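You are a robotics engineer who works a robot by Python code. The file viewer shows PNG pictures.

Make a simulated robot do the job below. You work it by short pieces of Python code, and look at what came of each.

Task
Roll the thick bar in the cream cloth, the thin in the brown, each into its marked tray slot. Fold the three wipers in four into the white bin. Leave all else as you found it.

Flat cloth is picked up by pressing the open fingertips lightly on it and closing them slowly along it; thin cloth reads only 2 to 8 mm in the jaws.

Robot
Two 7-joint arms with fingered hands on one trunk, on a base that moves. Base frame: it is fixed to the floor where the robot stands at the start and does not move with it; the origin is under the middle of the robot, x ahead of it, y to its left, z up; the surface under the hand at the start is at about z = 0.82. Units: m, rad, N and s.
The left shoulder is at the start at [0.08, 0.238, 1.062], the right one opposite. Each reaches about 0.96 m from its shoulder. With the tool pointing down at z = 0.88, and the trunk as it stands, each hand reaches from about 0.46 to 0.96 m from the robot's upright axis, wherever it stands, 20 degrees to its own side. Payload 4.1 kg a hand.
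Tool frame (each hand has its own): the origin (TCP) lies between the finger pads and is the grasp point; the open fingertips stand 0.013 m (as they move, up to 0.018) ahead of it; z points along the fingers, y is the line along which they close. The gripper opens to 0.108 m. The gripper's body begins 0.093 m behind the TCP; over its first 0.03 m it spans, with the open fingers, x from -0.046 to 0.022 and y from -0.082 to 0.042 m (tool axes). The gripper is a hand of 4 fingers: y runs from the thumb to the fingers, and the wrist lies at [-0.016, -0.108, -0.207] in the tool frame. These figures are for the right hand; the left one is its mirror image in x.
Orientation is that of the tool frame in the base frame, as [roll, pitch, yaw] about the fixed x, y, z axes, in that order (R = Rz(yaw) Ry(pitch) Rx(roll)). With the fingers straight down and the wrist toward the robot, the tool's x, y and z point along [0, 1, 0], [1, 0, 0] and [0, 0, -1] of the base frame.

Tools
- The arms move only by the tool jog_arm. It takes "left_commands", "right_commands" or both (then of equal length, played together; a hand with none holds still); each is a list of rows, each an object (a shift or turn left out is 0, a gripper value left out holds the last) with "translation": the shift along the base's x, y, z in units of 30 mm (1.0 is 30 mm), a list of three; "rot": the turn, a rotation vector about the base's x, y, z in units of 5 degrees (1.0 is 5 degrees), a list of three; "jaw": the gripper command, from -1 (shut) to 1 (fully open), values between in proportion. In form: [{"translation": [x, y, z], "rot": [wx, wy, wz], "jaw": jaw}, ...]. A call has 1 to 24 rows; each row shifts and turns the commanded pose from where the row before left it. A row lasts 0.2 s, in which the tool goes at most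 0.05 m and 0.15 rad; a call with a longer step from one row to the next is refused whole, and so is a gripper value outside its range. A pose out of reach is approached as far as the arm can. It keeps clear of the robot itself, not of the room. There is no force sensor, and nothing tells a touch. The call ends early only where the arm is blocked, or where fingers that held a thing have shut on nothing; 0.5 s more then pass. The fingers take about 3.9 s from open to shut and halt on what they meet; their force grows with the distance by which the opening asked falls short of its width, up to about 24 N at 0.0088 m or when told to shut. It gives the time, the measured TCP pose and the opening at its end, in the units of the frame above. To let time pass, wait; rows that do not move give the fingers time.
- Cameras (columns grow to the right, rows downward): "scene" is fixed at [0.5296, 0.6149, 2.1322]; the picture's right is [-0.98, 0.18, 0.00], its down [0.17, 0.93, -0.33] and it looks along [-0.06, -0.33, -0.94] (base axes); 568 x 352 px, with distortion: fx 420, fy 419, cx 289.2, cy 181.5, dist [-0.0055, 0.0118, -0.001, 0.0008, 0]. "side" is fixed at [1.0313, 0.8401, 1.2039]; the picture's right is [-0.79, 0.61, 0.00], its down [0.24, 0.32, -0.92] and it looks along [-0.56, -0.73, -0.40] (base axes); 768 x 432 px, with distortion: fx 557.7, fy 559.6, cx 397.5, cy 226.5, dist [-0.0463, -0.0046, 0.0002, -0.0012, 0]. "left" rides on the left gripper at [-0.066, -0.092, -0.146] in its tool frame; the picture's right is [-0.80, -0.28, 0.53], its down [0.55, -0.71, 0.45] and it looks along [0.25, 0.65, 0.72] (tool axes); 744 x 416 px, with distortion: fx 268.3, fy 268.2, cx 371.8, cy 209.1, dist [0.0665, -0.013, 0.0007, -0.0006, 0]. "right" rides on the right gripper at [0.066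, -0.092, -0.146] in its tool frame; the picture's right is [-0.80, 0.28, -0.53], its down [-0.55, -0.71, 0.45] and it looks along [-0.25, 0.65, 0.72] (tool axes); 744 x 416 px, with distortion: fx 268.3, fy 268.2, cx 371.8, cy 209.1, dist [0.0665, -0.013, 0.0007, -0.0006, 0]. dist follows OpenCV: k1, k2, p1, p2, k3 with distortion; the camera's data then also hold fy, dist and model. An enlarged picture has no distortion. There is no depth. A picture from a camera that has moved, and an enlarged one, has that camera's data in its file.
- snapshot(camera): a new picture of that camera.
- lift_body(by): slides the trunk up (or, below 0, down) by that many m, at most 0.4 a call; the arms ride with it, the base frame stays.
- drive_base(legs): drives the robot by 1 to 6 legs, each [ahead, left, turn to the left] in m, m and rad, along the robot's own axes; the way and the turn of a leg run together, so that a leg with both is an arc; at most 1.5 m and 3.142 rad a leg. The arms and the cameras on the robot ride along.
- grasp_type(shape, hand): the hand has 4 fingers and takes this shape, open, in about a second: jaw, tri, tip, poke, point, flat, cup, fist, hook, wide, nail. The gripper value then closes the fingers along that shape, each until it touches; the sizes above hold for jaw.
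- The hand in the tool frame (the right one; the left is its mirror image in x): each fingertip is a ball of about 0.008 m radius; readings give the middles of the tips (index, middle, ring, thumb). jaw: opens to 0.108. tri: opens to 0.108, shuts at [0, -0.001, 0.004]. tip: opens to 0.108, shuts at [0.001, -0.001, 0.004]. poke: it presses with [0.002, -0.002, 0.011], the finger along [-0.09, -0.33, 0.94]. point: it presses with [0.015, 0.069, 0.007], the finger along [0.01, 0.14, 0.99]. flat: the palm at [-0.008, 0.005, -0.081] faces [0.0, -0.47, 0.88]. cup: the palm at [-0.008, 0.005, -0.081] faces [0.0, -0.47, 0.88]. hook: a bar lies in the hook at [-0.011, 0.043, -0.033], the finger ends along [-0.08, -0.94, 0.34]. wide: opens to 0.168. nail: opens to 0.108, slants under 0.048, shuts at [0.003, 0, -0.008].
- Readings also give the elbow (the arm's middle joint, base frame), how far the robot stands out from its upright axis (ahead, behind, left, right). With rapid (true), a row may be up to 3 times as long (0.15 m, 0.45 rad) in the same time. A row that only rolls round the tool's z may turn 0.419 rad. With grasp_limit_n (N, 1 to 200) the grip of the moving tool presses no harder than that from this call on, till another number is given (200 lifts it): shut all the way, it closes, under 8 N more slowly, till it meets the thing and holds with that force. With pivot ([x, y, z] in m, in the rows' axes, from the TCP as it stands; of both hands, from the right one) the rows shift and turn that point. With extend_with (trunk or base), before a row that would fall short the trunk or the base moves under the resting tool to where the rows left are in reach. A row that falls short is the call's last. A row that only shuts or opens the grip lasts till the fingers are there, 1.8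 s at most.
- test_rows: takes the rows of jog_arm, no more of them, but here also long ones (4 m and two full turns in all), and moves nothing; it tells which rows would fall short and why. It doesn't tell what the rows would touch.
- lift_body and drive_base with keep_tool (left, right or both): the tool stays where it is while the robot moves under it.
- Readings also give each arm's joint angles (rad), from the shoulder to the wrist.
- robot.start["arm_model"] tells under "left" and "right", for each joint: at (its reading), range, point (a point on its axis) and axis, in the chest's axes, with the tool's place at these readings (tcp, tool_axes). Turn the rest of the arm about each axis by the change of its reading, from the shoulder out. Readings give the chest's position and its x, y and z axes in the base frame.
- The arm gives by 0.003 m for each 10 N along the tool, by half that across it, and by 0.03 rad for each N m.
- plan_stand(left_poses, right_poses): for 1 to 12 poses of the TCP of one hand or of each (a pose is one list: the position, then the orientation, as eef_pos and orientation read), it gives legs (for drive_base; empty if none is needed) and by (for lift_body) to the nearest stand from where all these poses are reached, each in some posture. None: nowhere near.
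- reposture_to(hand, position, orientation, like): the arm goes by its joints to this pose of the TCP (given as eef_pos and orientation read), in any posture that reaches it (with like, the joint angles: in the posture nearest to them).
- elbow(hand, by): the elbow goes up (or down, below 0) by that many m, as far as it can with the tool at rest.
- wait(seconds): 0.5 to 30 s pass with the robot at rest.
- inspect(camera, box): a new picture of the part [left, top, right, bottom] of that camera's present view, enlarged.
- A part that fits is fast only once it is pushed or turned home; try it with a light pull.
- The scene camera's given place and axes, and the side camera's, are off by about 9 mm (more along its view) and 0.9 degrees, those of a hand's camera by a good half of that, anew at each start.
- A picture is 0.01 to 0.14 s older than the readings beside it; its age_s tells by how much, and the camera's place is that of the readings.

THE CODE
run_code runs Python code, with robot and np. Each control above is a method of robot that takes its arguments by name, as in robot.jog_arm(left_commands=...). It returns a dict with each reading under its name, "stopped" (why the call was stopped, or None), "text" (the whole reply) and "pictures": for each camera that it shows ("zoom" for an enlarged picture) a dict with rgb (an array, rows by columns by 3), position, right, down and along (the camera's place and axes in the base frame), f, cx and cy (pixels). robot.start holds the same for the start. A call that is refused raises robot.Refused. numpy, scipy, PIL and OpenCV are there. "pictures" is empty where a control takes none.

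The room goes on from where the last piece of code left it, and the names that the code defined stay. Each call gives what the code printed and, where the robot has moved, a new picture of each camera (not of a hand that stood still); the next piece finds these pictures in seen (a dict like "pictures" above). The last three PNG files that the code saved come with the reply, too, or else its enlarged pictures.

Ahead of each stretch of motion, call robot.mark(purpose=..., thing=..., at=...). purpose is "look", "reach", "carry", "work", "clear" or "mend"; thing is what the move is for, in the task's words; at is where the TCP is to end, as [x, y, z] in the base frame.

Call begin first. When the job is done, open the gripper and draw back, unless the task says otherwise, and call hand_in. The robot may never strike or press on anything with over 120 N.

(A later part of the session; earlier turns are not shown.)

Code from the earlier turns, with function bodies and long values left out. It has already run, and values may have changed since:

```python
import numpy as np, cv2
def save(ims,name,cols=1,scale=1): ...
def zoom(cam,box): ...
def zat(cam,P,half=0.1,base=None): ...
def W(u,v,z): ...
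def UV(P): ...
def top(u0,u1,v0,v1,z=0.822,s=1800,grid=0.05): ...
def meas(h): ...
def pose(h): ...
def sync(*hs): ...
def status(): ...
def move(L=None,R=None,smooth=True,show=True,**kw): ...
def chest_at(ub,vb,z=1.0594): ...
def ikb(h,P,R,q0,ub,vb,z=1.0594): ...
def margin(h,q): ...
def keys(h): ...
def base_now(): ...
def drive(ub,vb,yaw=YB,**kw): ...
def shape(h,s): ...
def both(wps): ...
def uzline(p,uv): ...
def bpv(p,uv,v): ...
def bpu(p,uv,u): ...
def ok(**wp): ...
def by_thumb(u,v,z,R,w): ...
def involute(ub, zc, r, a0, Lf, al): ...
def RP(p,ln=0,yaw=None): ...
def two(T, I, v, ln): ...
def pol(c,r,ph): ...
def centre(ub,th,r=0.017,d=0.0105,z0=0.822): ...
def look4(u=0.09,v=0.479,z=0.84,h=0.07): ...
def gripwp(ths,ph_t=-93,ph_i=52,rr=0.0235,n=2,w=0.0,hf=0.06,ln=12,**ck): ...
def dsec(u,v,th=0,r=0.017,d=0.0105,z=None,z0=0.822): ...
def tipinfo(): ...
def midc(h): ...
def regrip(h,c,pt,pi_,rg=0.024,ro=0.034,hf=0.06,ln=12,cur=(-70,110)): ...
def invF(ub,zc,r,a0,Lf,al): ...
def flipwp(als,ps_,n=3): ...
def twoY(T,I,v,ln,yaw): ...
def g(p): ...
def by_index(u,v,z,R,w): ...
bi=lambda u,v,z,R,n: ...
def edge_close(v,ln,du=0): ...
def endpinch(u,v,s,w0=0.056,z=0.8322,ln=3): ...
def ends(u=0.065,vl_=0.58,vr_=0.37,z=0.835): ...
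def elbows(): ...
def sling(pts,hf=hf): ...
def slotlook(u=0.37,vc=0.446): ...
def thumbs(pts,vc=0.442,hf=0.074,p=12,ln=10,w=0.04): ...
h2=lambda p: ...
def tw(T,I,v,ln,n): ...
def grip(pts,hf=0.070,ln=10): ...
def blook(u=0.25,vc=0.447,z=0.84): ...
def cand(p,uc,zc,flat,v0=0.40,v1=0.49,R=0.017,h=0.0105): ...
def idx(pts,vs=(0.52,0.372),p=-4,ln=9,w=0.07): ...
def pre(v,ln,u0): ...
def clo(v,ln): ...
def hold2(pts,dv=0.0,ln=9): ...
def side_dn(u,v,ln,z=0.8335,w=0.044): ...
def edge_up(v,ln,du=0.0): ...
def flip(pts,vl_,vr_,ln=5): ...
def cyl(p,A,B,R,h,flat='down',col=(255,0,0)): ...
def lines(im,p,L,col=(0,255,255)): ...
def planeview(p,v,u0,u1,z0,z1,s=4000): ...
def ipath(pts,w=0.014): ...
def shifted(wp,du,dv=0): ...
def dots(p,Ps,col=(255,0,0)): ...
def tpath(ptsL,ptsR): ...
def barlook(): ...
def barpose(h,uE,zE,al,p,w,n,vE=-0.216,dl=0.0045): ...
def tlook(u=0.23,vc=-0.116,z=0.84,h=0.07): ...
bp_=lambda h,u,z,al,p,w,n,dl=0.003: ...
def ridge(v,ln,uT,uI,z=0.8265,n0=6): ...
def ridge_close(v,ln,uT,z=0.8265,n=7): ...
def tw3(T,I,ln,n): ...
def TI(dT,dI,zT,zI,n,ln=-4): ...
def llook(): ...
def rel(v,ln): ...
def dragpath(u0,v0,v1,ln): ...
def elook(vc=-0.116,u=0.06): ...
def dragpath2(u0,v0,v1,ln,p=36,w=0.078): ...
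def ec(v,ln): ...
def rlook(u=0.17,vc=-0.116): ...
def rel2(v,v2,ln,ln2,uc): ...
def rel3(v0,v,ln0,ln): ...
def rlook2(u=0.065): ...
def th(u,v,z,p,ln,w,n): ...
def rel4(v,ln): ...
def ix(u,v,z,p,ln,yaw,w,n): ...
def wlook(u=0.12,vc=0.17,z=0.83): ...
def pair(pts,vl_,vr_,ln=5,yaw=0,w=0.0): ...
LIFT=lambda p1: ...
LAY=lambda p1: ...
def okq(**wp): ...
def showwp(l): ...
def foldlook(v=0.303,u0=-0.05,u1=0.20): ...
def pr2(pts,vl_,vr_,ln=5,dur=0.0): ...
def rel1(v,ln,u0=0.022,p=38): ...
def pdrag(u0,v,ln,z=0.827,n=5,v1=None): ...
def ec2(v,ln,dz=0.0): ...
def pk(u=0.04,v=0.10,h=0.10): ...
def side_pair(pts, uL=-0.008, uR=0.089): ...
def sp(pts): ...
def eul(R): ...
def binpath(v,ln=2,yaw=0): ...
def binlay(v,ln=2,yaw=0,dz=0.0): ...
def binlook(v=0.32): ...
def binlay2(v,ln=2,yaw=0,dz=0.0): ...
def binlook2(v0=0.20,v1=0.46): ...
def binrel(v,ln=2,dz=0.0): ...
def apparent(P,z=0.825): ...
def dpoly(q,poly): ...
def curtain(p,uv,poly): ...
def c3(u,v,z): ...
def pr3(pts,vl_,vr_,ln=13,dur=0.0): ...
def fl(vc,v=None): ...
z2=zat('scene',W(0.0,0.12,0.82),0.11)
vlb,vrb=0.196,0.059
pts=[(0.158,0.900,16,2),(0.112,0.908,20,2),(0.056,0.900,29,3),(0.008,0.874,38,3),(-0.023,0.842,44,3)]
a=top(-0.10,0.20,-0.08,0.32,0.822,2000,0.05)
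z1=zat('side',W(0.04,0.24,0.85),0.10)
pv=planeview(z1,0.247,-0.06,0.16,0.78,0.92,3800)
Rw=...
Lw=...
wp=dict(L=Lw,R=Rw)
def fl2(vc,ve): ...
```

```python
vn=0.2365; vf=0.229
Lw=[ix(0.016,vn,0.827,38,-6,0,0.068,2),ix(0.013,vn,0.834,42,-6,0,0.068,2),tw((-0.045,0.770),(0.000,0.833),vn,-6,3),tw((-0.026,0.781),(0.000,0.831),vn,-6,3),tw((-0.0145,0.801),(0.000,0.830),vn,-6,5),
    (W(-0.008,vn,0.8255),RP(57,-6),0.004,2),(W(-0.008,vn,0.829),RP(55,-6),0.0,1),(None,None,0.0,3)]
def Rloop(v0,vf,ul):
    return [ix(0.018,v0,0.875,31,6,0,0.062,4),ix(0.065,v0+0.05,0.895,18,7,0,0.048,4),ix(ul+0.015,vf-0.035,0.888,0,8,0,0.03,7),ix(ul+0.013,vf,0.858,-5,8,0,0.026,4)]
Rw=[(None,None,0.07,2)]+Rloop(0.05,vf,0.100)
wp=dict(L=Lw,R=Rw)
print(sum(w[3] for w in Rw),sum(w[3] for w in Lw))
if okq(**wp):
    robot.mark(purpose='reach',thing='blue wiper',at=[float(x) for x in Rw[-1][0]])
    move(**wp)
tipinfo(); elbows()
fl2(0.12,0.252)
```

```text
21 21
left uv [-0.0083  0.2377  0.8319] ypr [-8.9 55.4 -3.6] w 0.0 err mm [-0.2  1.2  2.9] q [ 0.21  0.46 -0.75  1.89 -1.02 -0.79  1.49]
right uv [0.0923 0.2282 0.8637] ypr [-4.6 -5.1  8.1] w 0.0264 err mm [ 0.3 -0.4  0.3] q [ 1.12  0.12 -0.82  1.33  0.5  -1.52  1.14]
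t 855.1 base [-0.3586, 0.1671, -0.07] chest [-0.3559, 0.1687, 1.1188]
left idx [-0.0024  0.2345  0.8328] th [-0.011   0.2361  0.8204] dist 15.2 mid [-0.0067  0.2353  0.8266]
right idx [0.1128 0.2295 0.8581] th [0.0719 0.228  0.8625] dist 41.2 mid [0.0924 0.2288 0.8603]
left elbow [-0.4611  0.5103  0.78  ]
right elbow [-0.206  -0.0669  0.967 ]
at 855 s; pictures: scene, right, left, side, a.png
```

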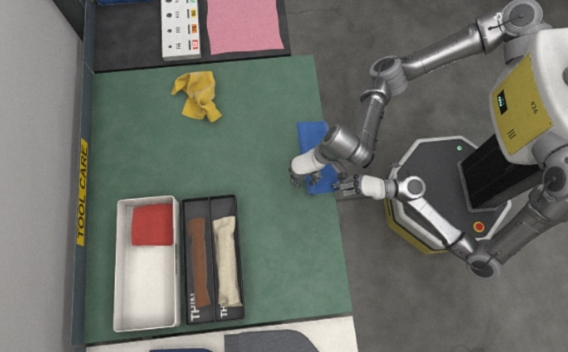

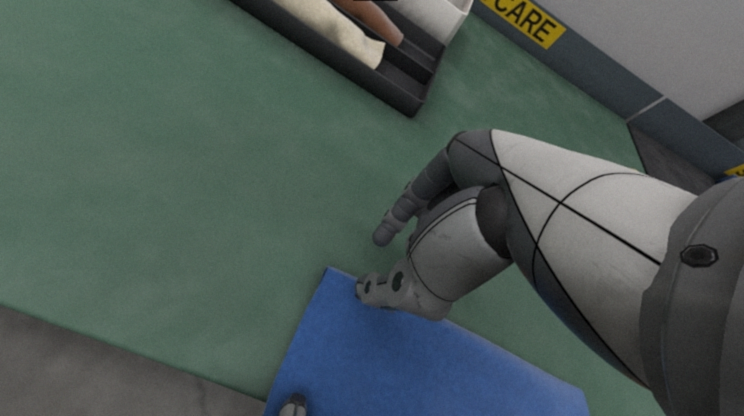

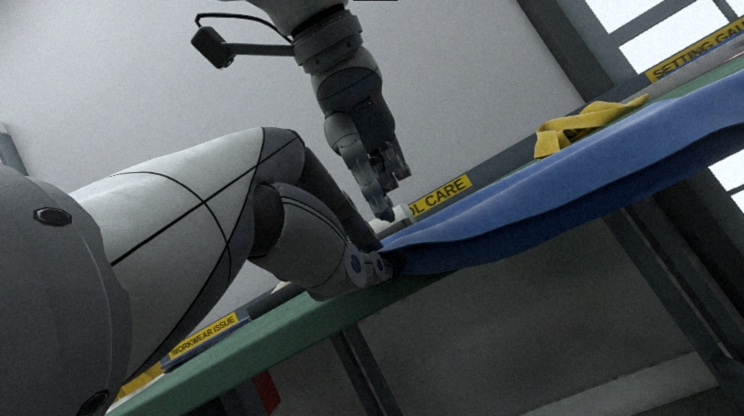

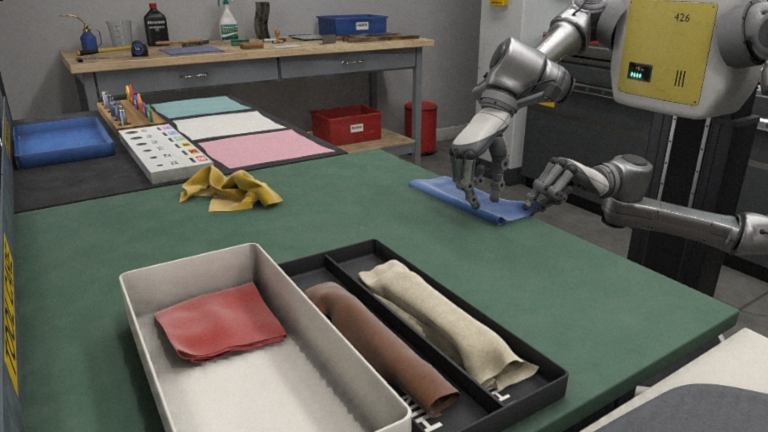

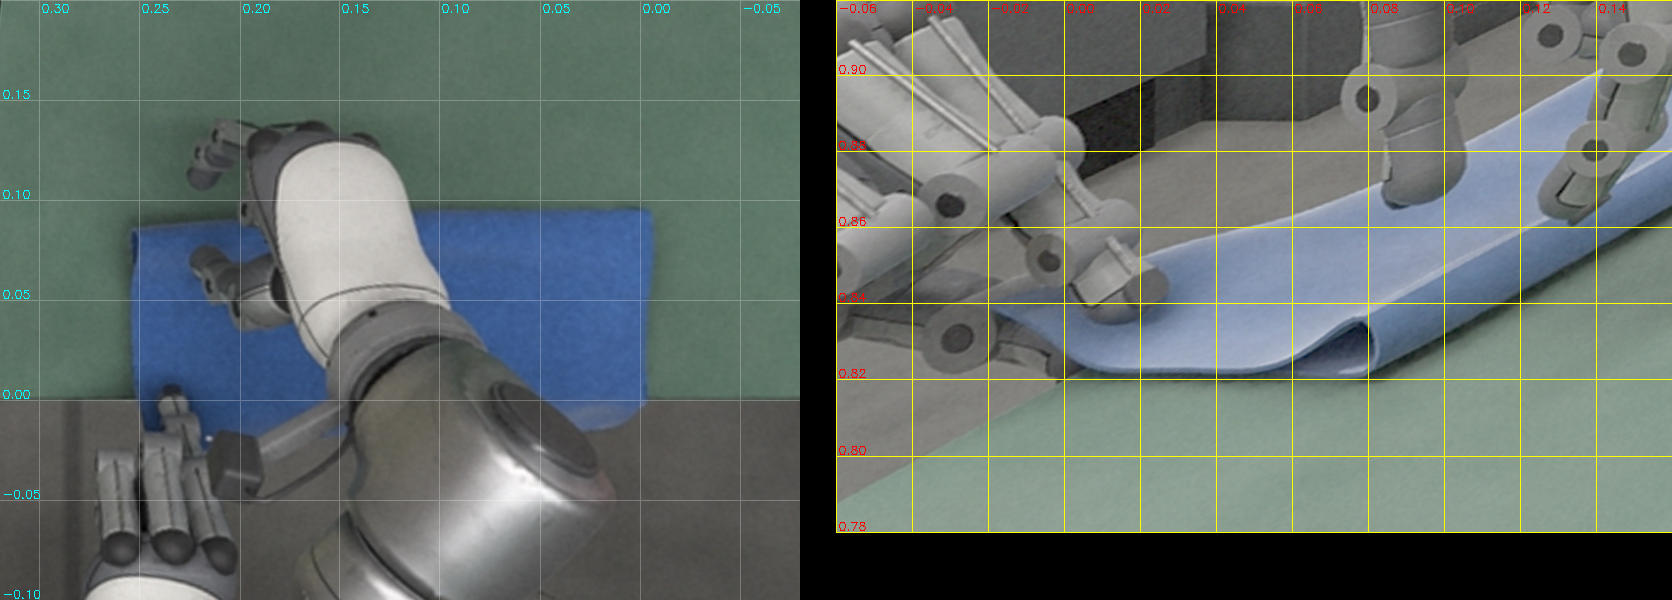

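```python
zl3=zoom('left',[300,200,460,330]); zs3=zat('side',W(-0.005,0.245,0.825),0.04); zr3=zoom('right',[220,330,380,416]); zc=zat('scene',W(-0.005,0.245,0.825),0.05)
save([zl3,zs3,zr3,zc],'a.png',2)
```

```text
at 855 s; pictures: a.png
```

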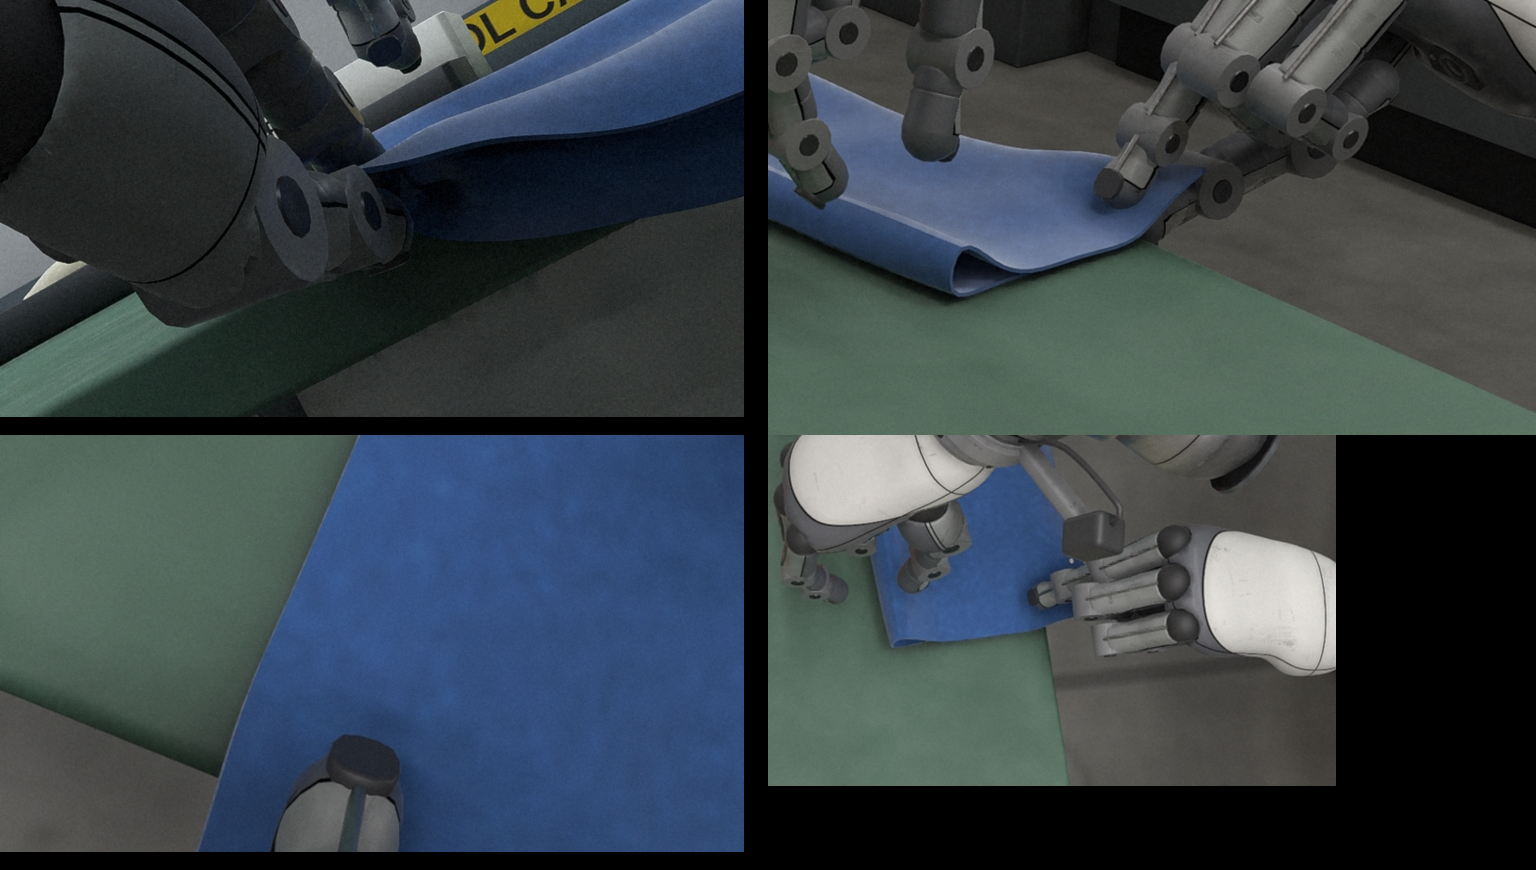

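```python
zs4=zat('side',W(-0.008,0.25,0.826),0.018); zl4=zoom('left',[355,235,425,295])
def br(p,g=0.55): return (255*(p['rgb']/255.)**g).astype(np.uint8)
save([br(zs4),br(zl4,0.45)],'a.png',2)
```

```text
at 855 s; pictures: a.png
```

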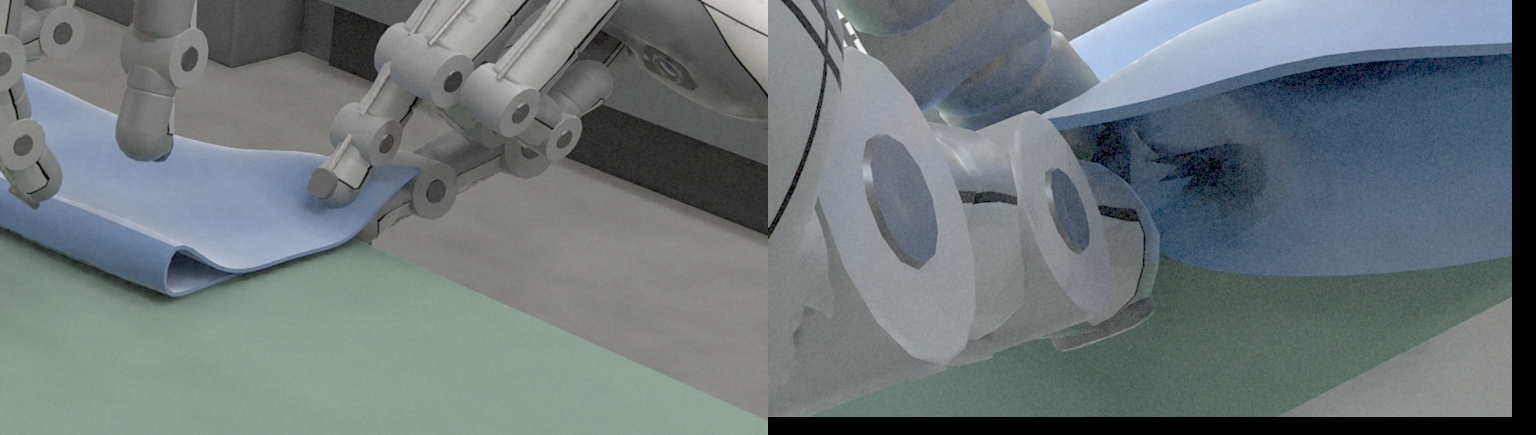

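```python
def Rpinch(vf,ul):
    return [ix(ul+0.012,vf,0.8298,-6,8,0,0.026,4),ix(ul+0.001,vf,0.8298,-8,8,0,0.012,3),(W(ul-0.017,vf,0.836),RP(-9,8),0.0,3),(None,None,0.0,3)]
vf=0.233
Rw=Rpinch(vf,0.086)
if okq(R=Rw):
    robot.mark(purpose='reach',thing='blue wiper',at=[float(x) for x in Rw[-2][0]])
    move(R=Rw)
tipinfo()
z1=zat('side',W(0.05,0.24,0.84),0.06); save([z1],'a.png')
```

```text
left uv [-0.0083  0.2378  0.8319] ypr [-8.9 55.4 -3.6] w 0.0 err mm [-0.2  1.3  2.9] q [ 0.21  0.46 -0.75  1.89 -1.02 -0.79  1.49]
right uv [0.0695 0.2326 0.8364] ypr [-5.1 -9.2  7.9] w 0.0 err mm [ 0.5 -0.5  0.4] q [ 1.08  0.1  -0.82  1.34  0.51 -1.55  1.15]
t 858.4 base [-0.3586, 0.1671, -0.07] chest [-0.356, 0.1687, 1.1188]
left idx [-0.0024  0.2346  0.8328] th [-0.011   0.2362  0.8204] dist 15.2 mid [-0.0067  0.2354  0.8266]
right idx [0.0747 0.2343 0.8307] th [0.0613 0.234  0.8329] dist 13.6 mid [0.068  0.2342 0.8318]
at 859 s; pictures: scene, right, side, a.png
```

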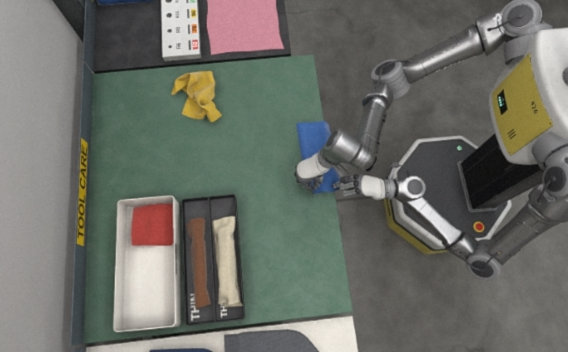

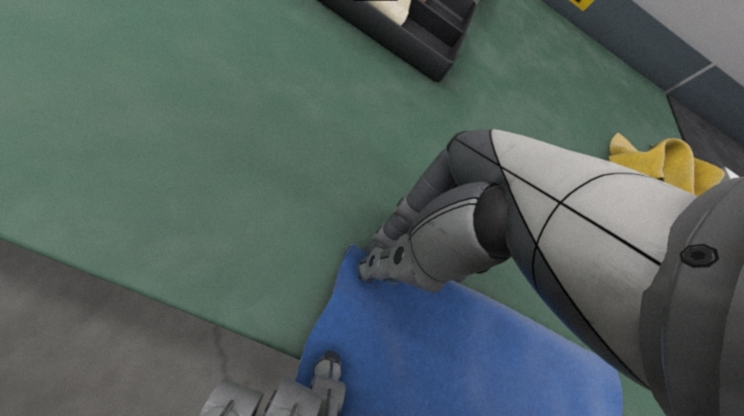

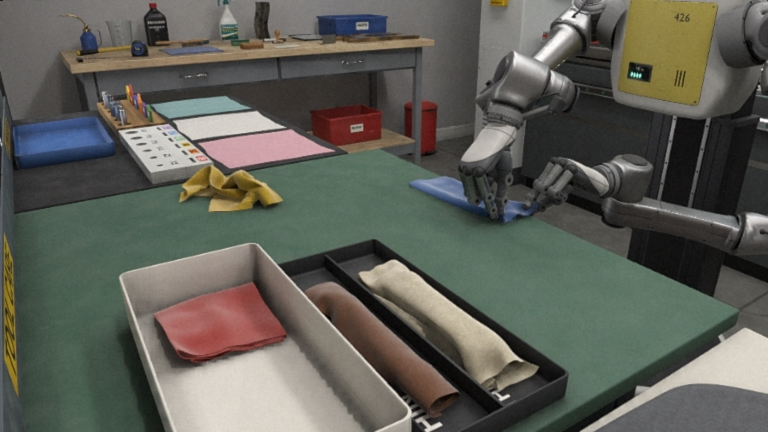

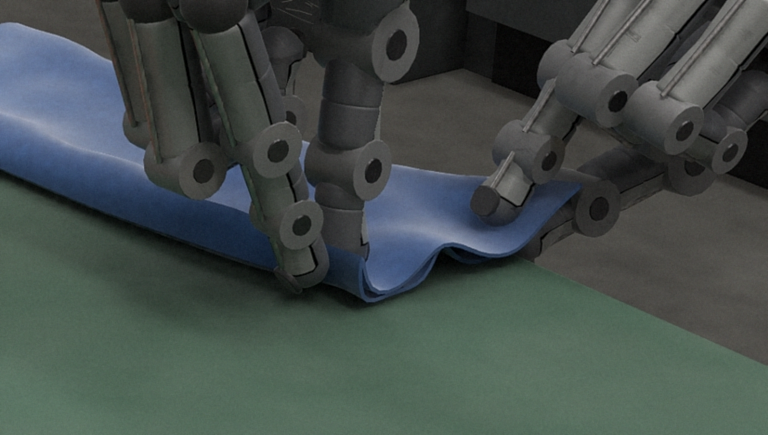

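```python
Lw=[tw((-0.020,0.806),(-0.002,0.838),vn,-6,5),tw((-0.030,0.786),(-0.002,0.840),vn,-6,5)]
Rw=[(None,None,0.0,6),(W(0.092,vf,0.839),RP(-7,8),0.0,4)]
robot.mark(purpose='mend',thing='blue wiper',at=[float(x) for x in W(-0.008,vn,0.829)])
if okq(L=Lw,R=Rw): move(L=Lw,R=Rw)
tipinfo()
z1=zat('side',W(0.03,0.24,0.83),0.06); zl3=zoom('left',[290,190,470,340])
save([br(z1,0.7),br(zl3,0.55)],'a.png',2)
```

```text
left uv [-0.0186  0.2372  0.8146] ypr [-9.  62.5 -2.9] w 0.0451 err mm [0.1 0.4 0.2] q [ 0.16  0.45 -0.72  1.79 -1.37 -0.72  1.78]
right uv [0.0924 0.2329 0.8388] ypr [-4.9 -7.2  7.8] w 0.0 err mm [ 0.4 -0.1 -0.2] q [ 1.11  0.09 -0.83  1.27  0.5  -1.49  1.13]
t 861.8 base [-0.3586, 0.1671, -0.07] chest [-0.3552, 0.1689, 1.1187]
left idx [-0.0016  0.2364  0.8384] th [-0.0287  0.24    0.7856] dist 59.5 mid [-0.0152  0.2382  0.812 ]
right idx [0.0978 0.2346 0.8333] th [0.0843 0.2344 0.835 ] dist 13.6 mid [0.091  0.2345 0.8342]
at 862 s; pictures: scene, right, left, side, a.png
```

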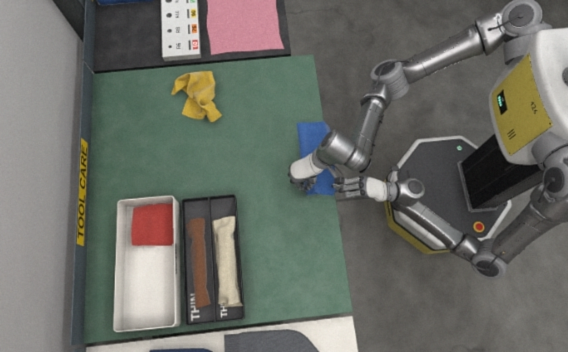

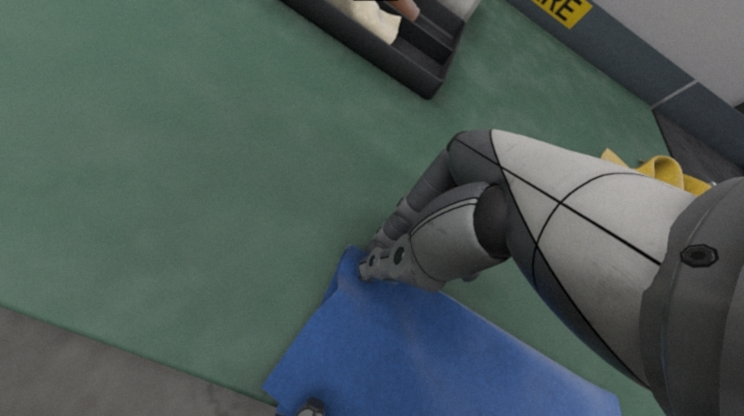

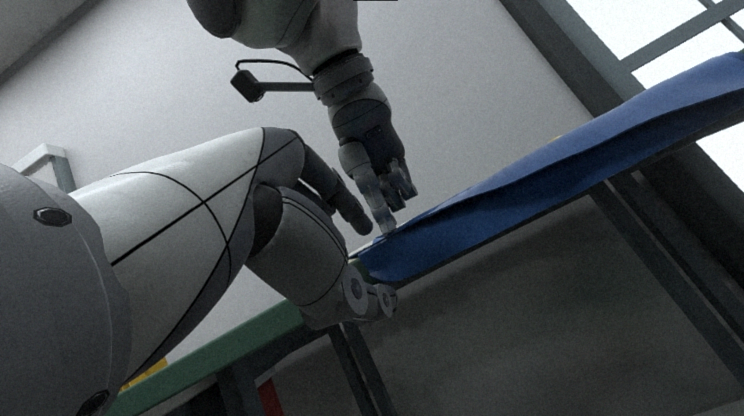

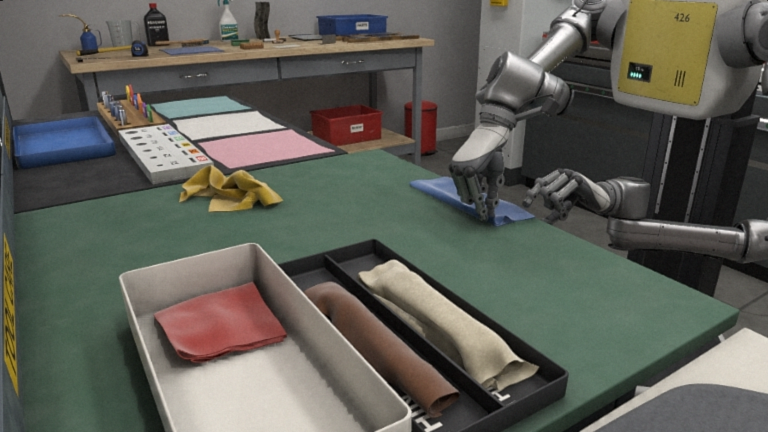

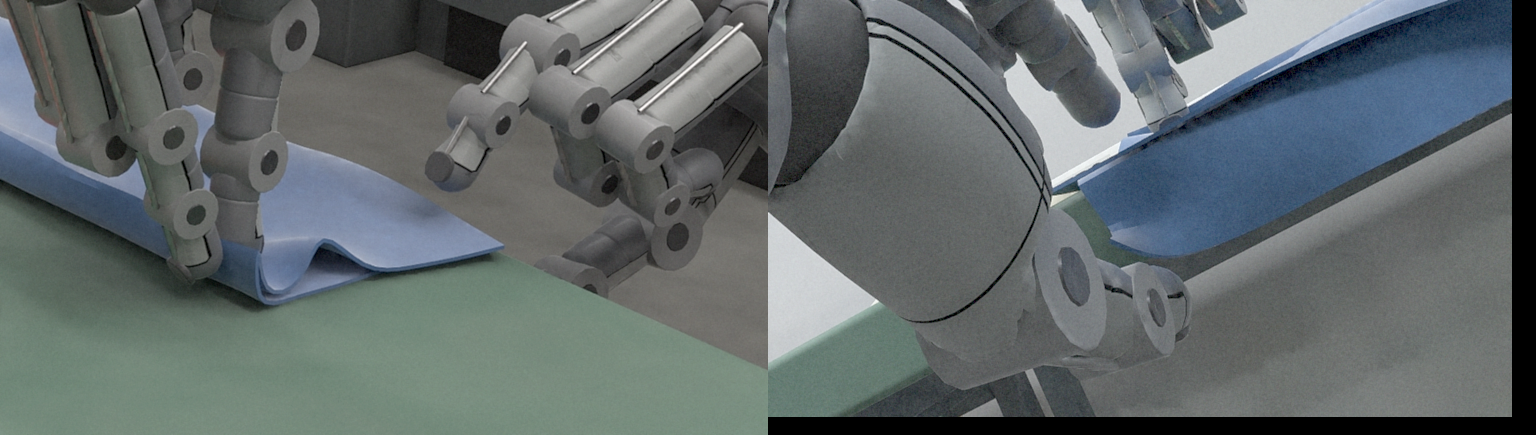

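```python
Rw=[(W(0.108,vf,0.872),RP(-3,8),0.0,3),(W(0.122,vf,0.862),RP(-3,8),0.0,2),(W(0.126,vf,0.840),RP(-5,8),0.0,2)]
Lw=[ix(0.010,vn,0.860,42,-6,0,0.070,7)]
if okq(L=Lw,R=Rw): move(L=Lw,R=Rw)
tipinfo()
z1=zat('side',W(0.05,0.24,0.83),0.07); zl3=zoom('left',[290,160,560,360])
a=top(-0.06,0.18,-0.05,0.30,0.822,2200,0.05)
save([br(z1,0.7),br(zl3,0.55),a],'a.png',2)
```

```text
left uv [-0.0248  0.2376  0.8334] ypr [-7.9 42.4 -4.3] w 0.0711 err mm [-0.1  0.7 -0.2] q [ 0.26  0.47 -0.78  2.07 -0.62 -1.03  1.18]
right uv [0.1265 0.2329 0.8399] ypr [-4.6 -5.   8. ] w 0.0 err mm [ 0.5 -0.2 -0.1] q [ 1.16  0.08 -0.84  1.13  0.51 -1.38  1.09]
t 863.9 base [-0.3586, 0.1671, -0.07] chest [-0.3551, 0.1689, 1.1189]
left idx [0.0092 0.2375 0.8589] th [-0.0539  0.2428  0.8019] dist 85.2 mid [-0.0224  0.2401  0.8304]
right idx [0.1321 0.2346 0.8346] th [0.1186 0.2344 0.8358] dist 13.6 mid [0.1254 0.2345 0.8352]
at 864 s; pictures: scene, right, left, side, a.png
```

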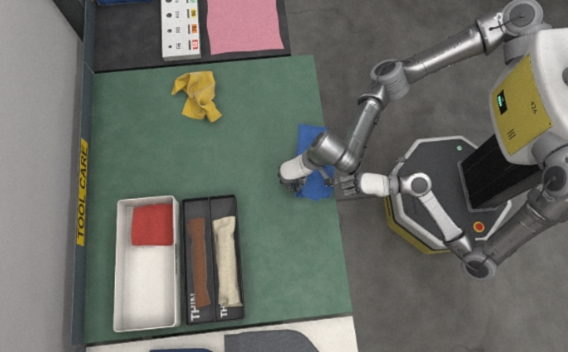

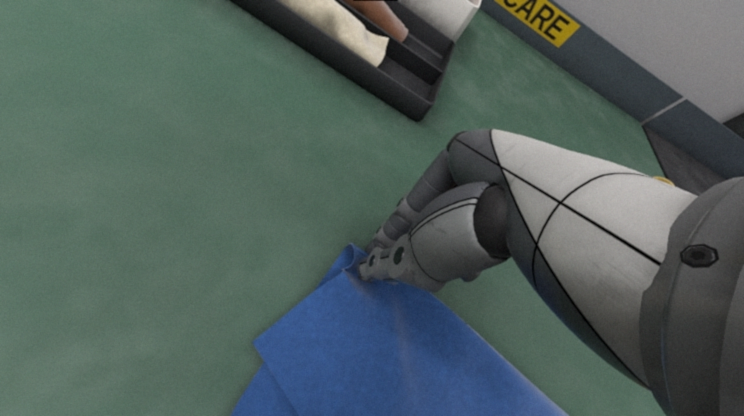

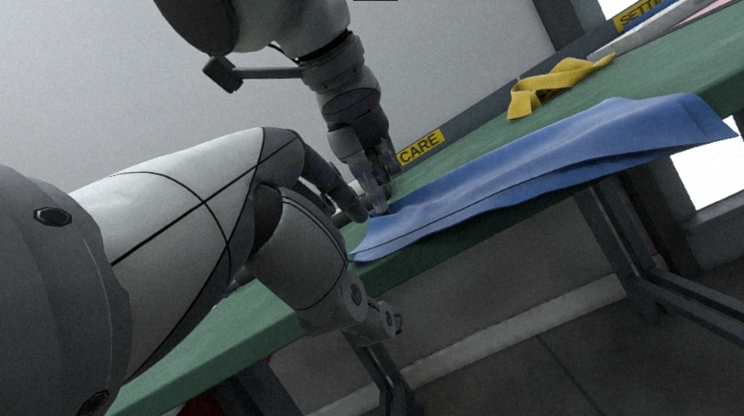

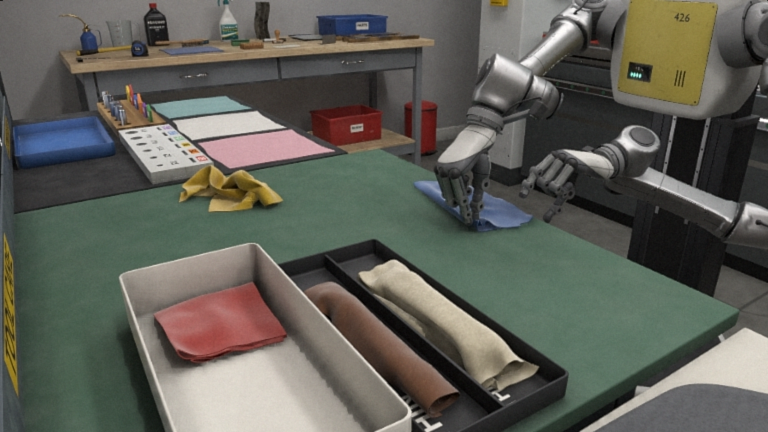

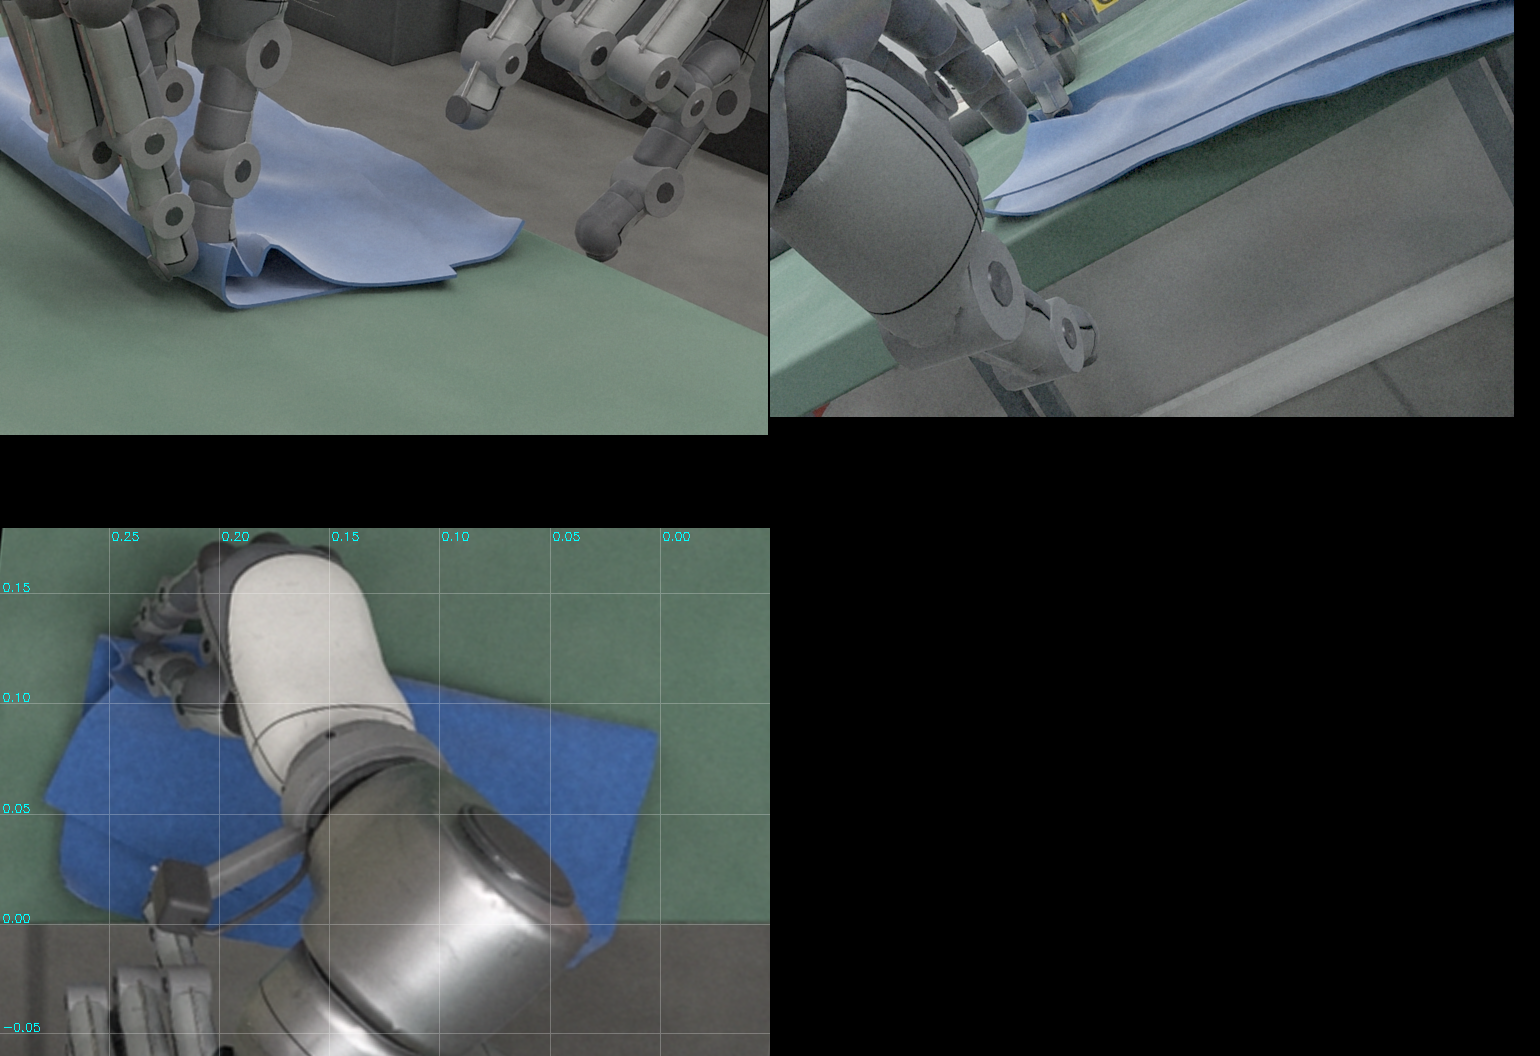

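```python
Lw=[ix(0.058,0.255,0.852,32,-8,0,0.095,5),ix(0.060,0.254,0.8305,31,-8,0,0.095,3),ix(0.034,0.246,0.8305,33,-7,0,0.095,5)]
Rw=[(W(0.126,vf,0.840),RP(-12,10),0.0,4)]
if ok(L=Lw,R=Rw): move(L=Lw,R=Rw)
tipinfo()
z1=zat('side',W(0.05,0.24,0.83),0.07); zl3=zoom('left',[290,160,560,360]); zr3=zoom('right',[190,220,450,416])
a=top(-0.06,0.18,-0.05,0.30,0.822,2200,0.05)
save([br(z1,0.7),br(zl3,0.55),a,br(zr3,0.7)],'a.png',2)
```

```text
every row is in reach
left fingertips at the last pose, as now bent (base frame): [[0.31, 0.244, 0.823], [0.242, 0.265, 0.842], [0.237, 0.284, 0.846], [0.238, 0.254, 0.776]]
right fingertips at the last pose, as now bent (base frame): [[0.416, 0.225, 0.834], [0.421, 0.203, 0.901], [0.418, 0.184, 0.905], [0.403, 0.226, 0.837]]
left uv [-0.0151  0.2466  0.8031] ypr [-7.7 33.3 -5.8] w 0.0955 err mm [-0.2  0.2  0.1] q [ 0.29  0.49 -0.76  2.06 -0.41 -1.09  1.12]
right uv [0.1265 0.2329 0.8398] ypr [ -5.8 -12.2   9.6] w 0.0 err mm [ 0.5 -0.2 -0.2] q [ 1.21  0.06 -0.78  1.02  0.64 -1.4   1.03]
t 867.0 base [-0.3586, 0.1671, -0.07] chest [-0.3549, 0.169, 1.1188]
left idx [0.0324 0.2459 0.8296] th [-0.0581  0.2528  0.7696] dist 108.8 mid [-0.0128  0.2494  0.7996]
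right idx [0.1314 0.2347 0.8339] th [0.1181 0.2345 0.8368] dist 13.6 mid [0.1248 0.2346 0.8354]
at 867 s; pictures: scene, right, left, side, a.png
```

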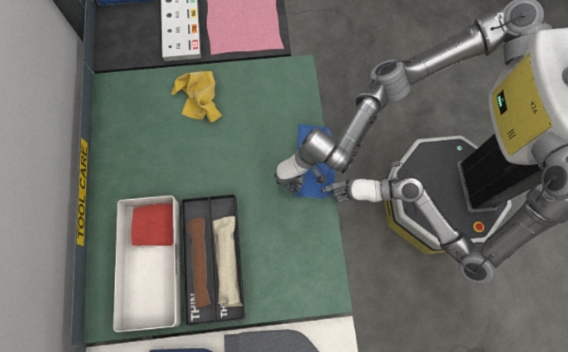

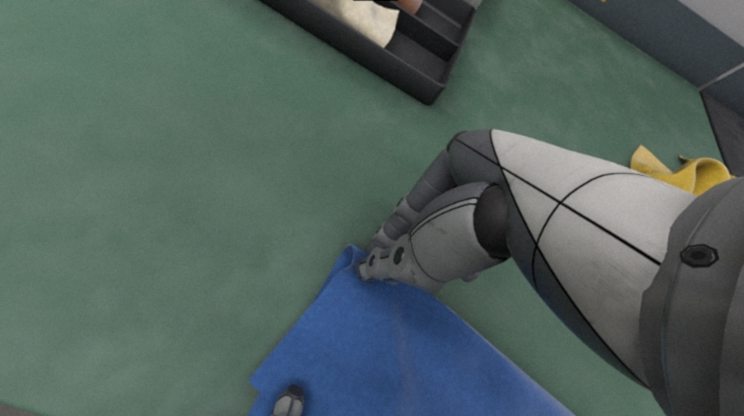

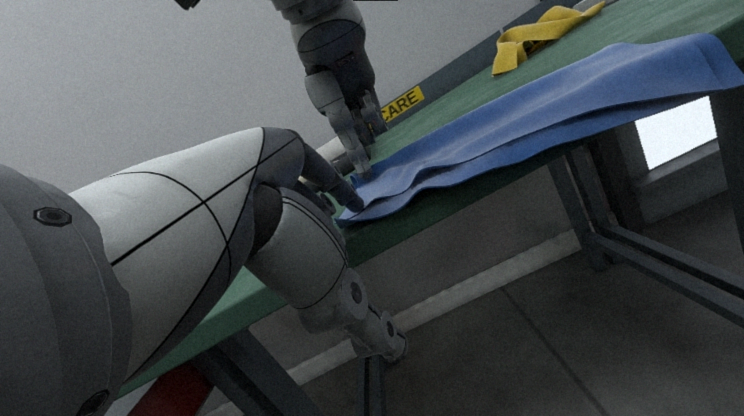

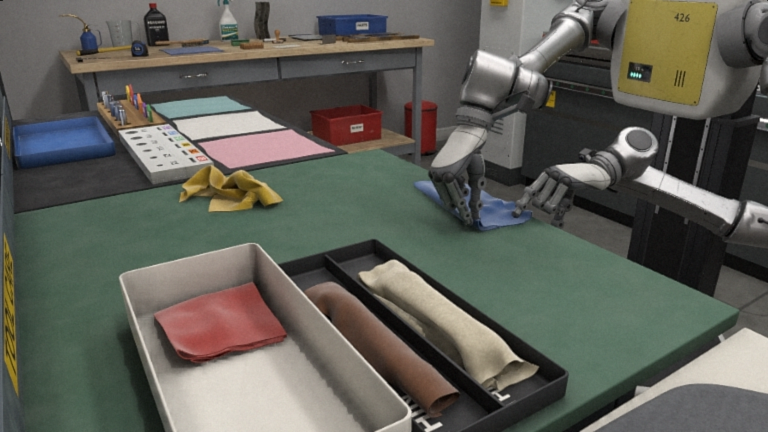

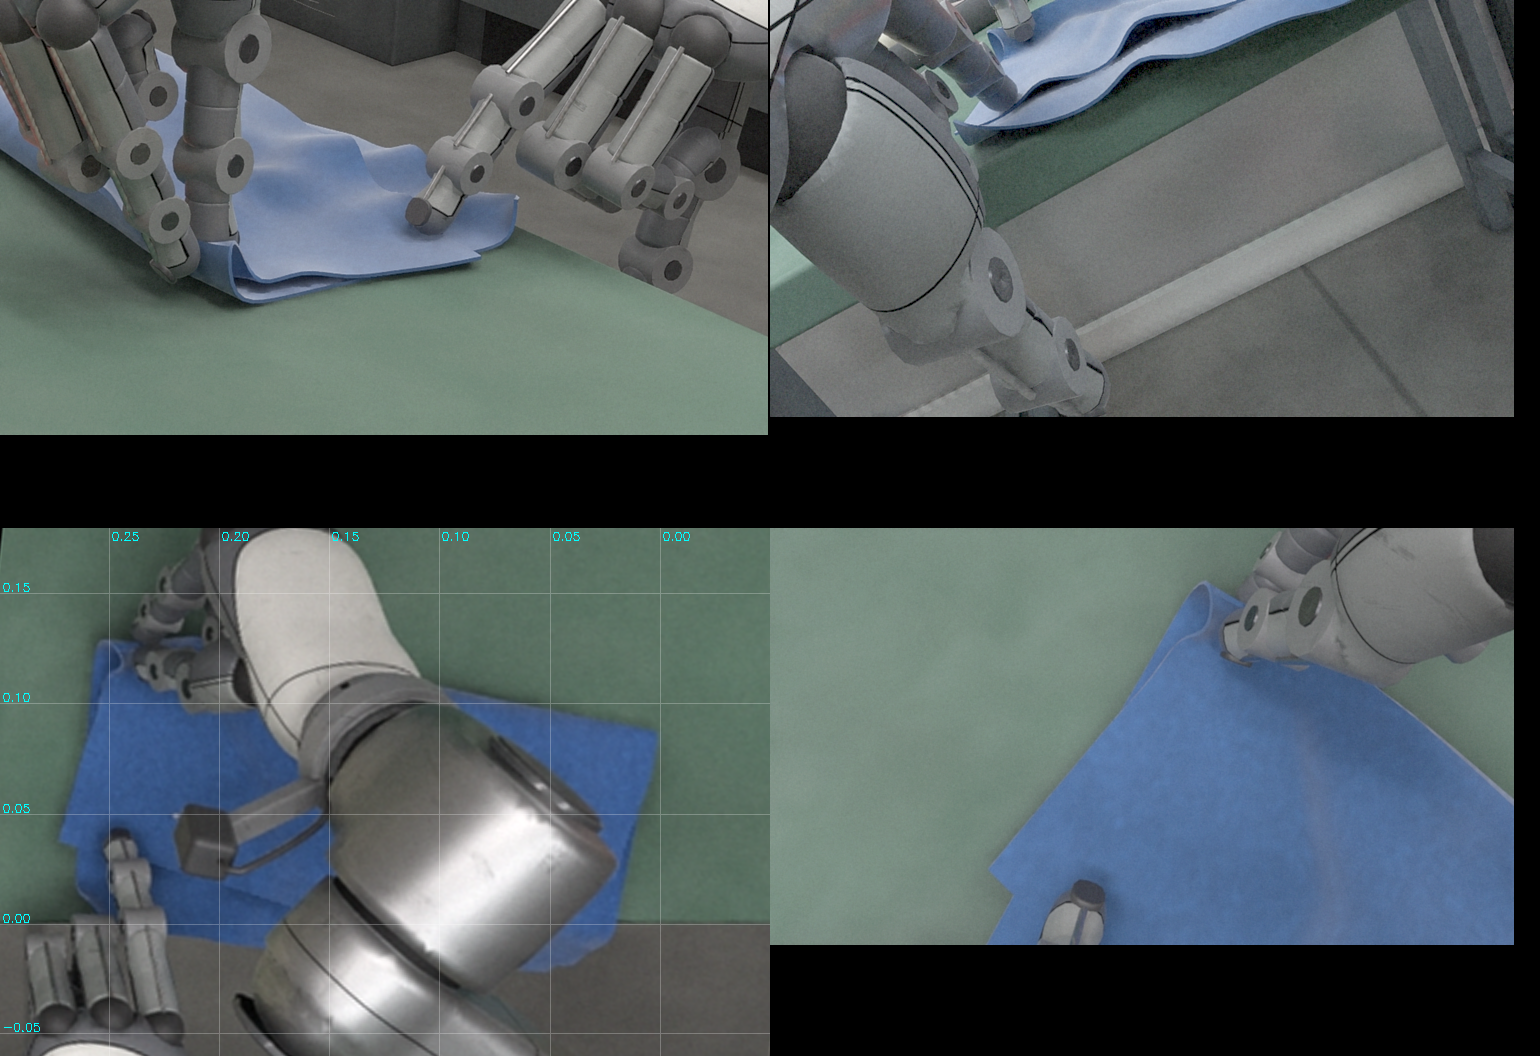

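```python
Rw=[(W(0.127,vf,0.841),RP(-12,10),0.016,5),(W(0.127,vf-0.005,0.885),RP(-8,10),0.03,3),(W(0.07,0.11,0.905),RP(12,9),0.052,5),ix(0.030,0.025,0.885,32,8,0,0.076,5)]
if okq(R=Rw):
    robot.mark(purpose='mend',thing='blue wiper',at=[float(x) for x in Rw[-1][0]])
    move(R=Rw)
tipinfo()
zl3=zoom('left',[330,10,744,260]); zr3=zoom('right',[60,60,460,330])
a=top(-0.06,0.18,-0.05,0.30,0.822,2200,0.05)
z1=zat('side',W(0.05,0.14,0.83),0.12)
save([br(zl3,0.6),br(zr3,0.6),br({'rgb':a},0.7),br(z1,0.7)],'a.png',2)
```

```text
left uv [-0.0145  0.2463  0.8028] ypr [-7.7 33.3 -5.8] w 0.0944 err mm [ 0.4 -0.2 -0.2] q [ 0.3   0.49 -0.76  2.05 -0.4  -1.09  1.12]
right uv [-0.0113  0.024   0.8631] ypr [ 0.4 32.2  7. ] w 0.0785 err mm [-0.  -0.5 -0.3] q [ 0.52  0.61 -0.89  2.16 -0.26 -1.29  1.26]
t 871.8 base [-0.3586, 0.1671, -0.07] chest [-0.3557, 0.168, 1.1193]
left idx [0.033  0.2456 0.8293] th [-0.0575  0.2524  0.7693] dist 108.8 mid [-0.0122  0.249   0.7993]
right idx [0.0292 0.0247 0.8828] th [-0.0479  0.0189  0.8371] dist 89.8 mid [-0.0093  0.0218  0.86  ]
at 872 s; pictures: scene, right, side, a.png
```

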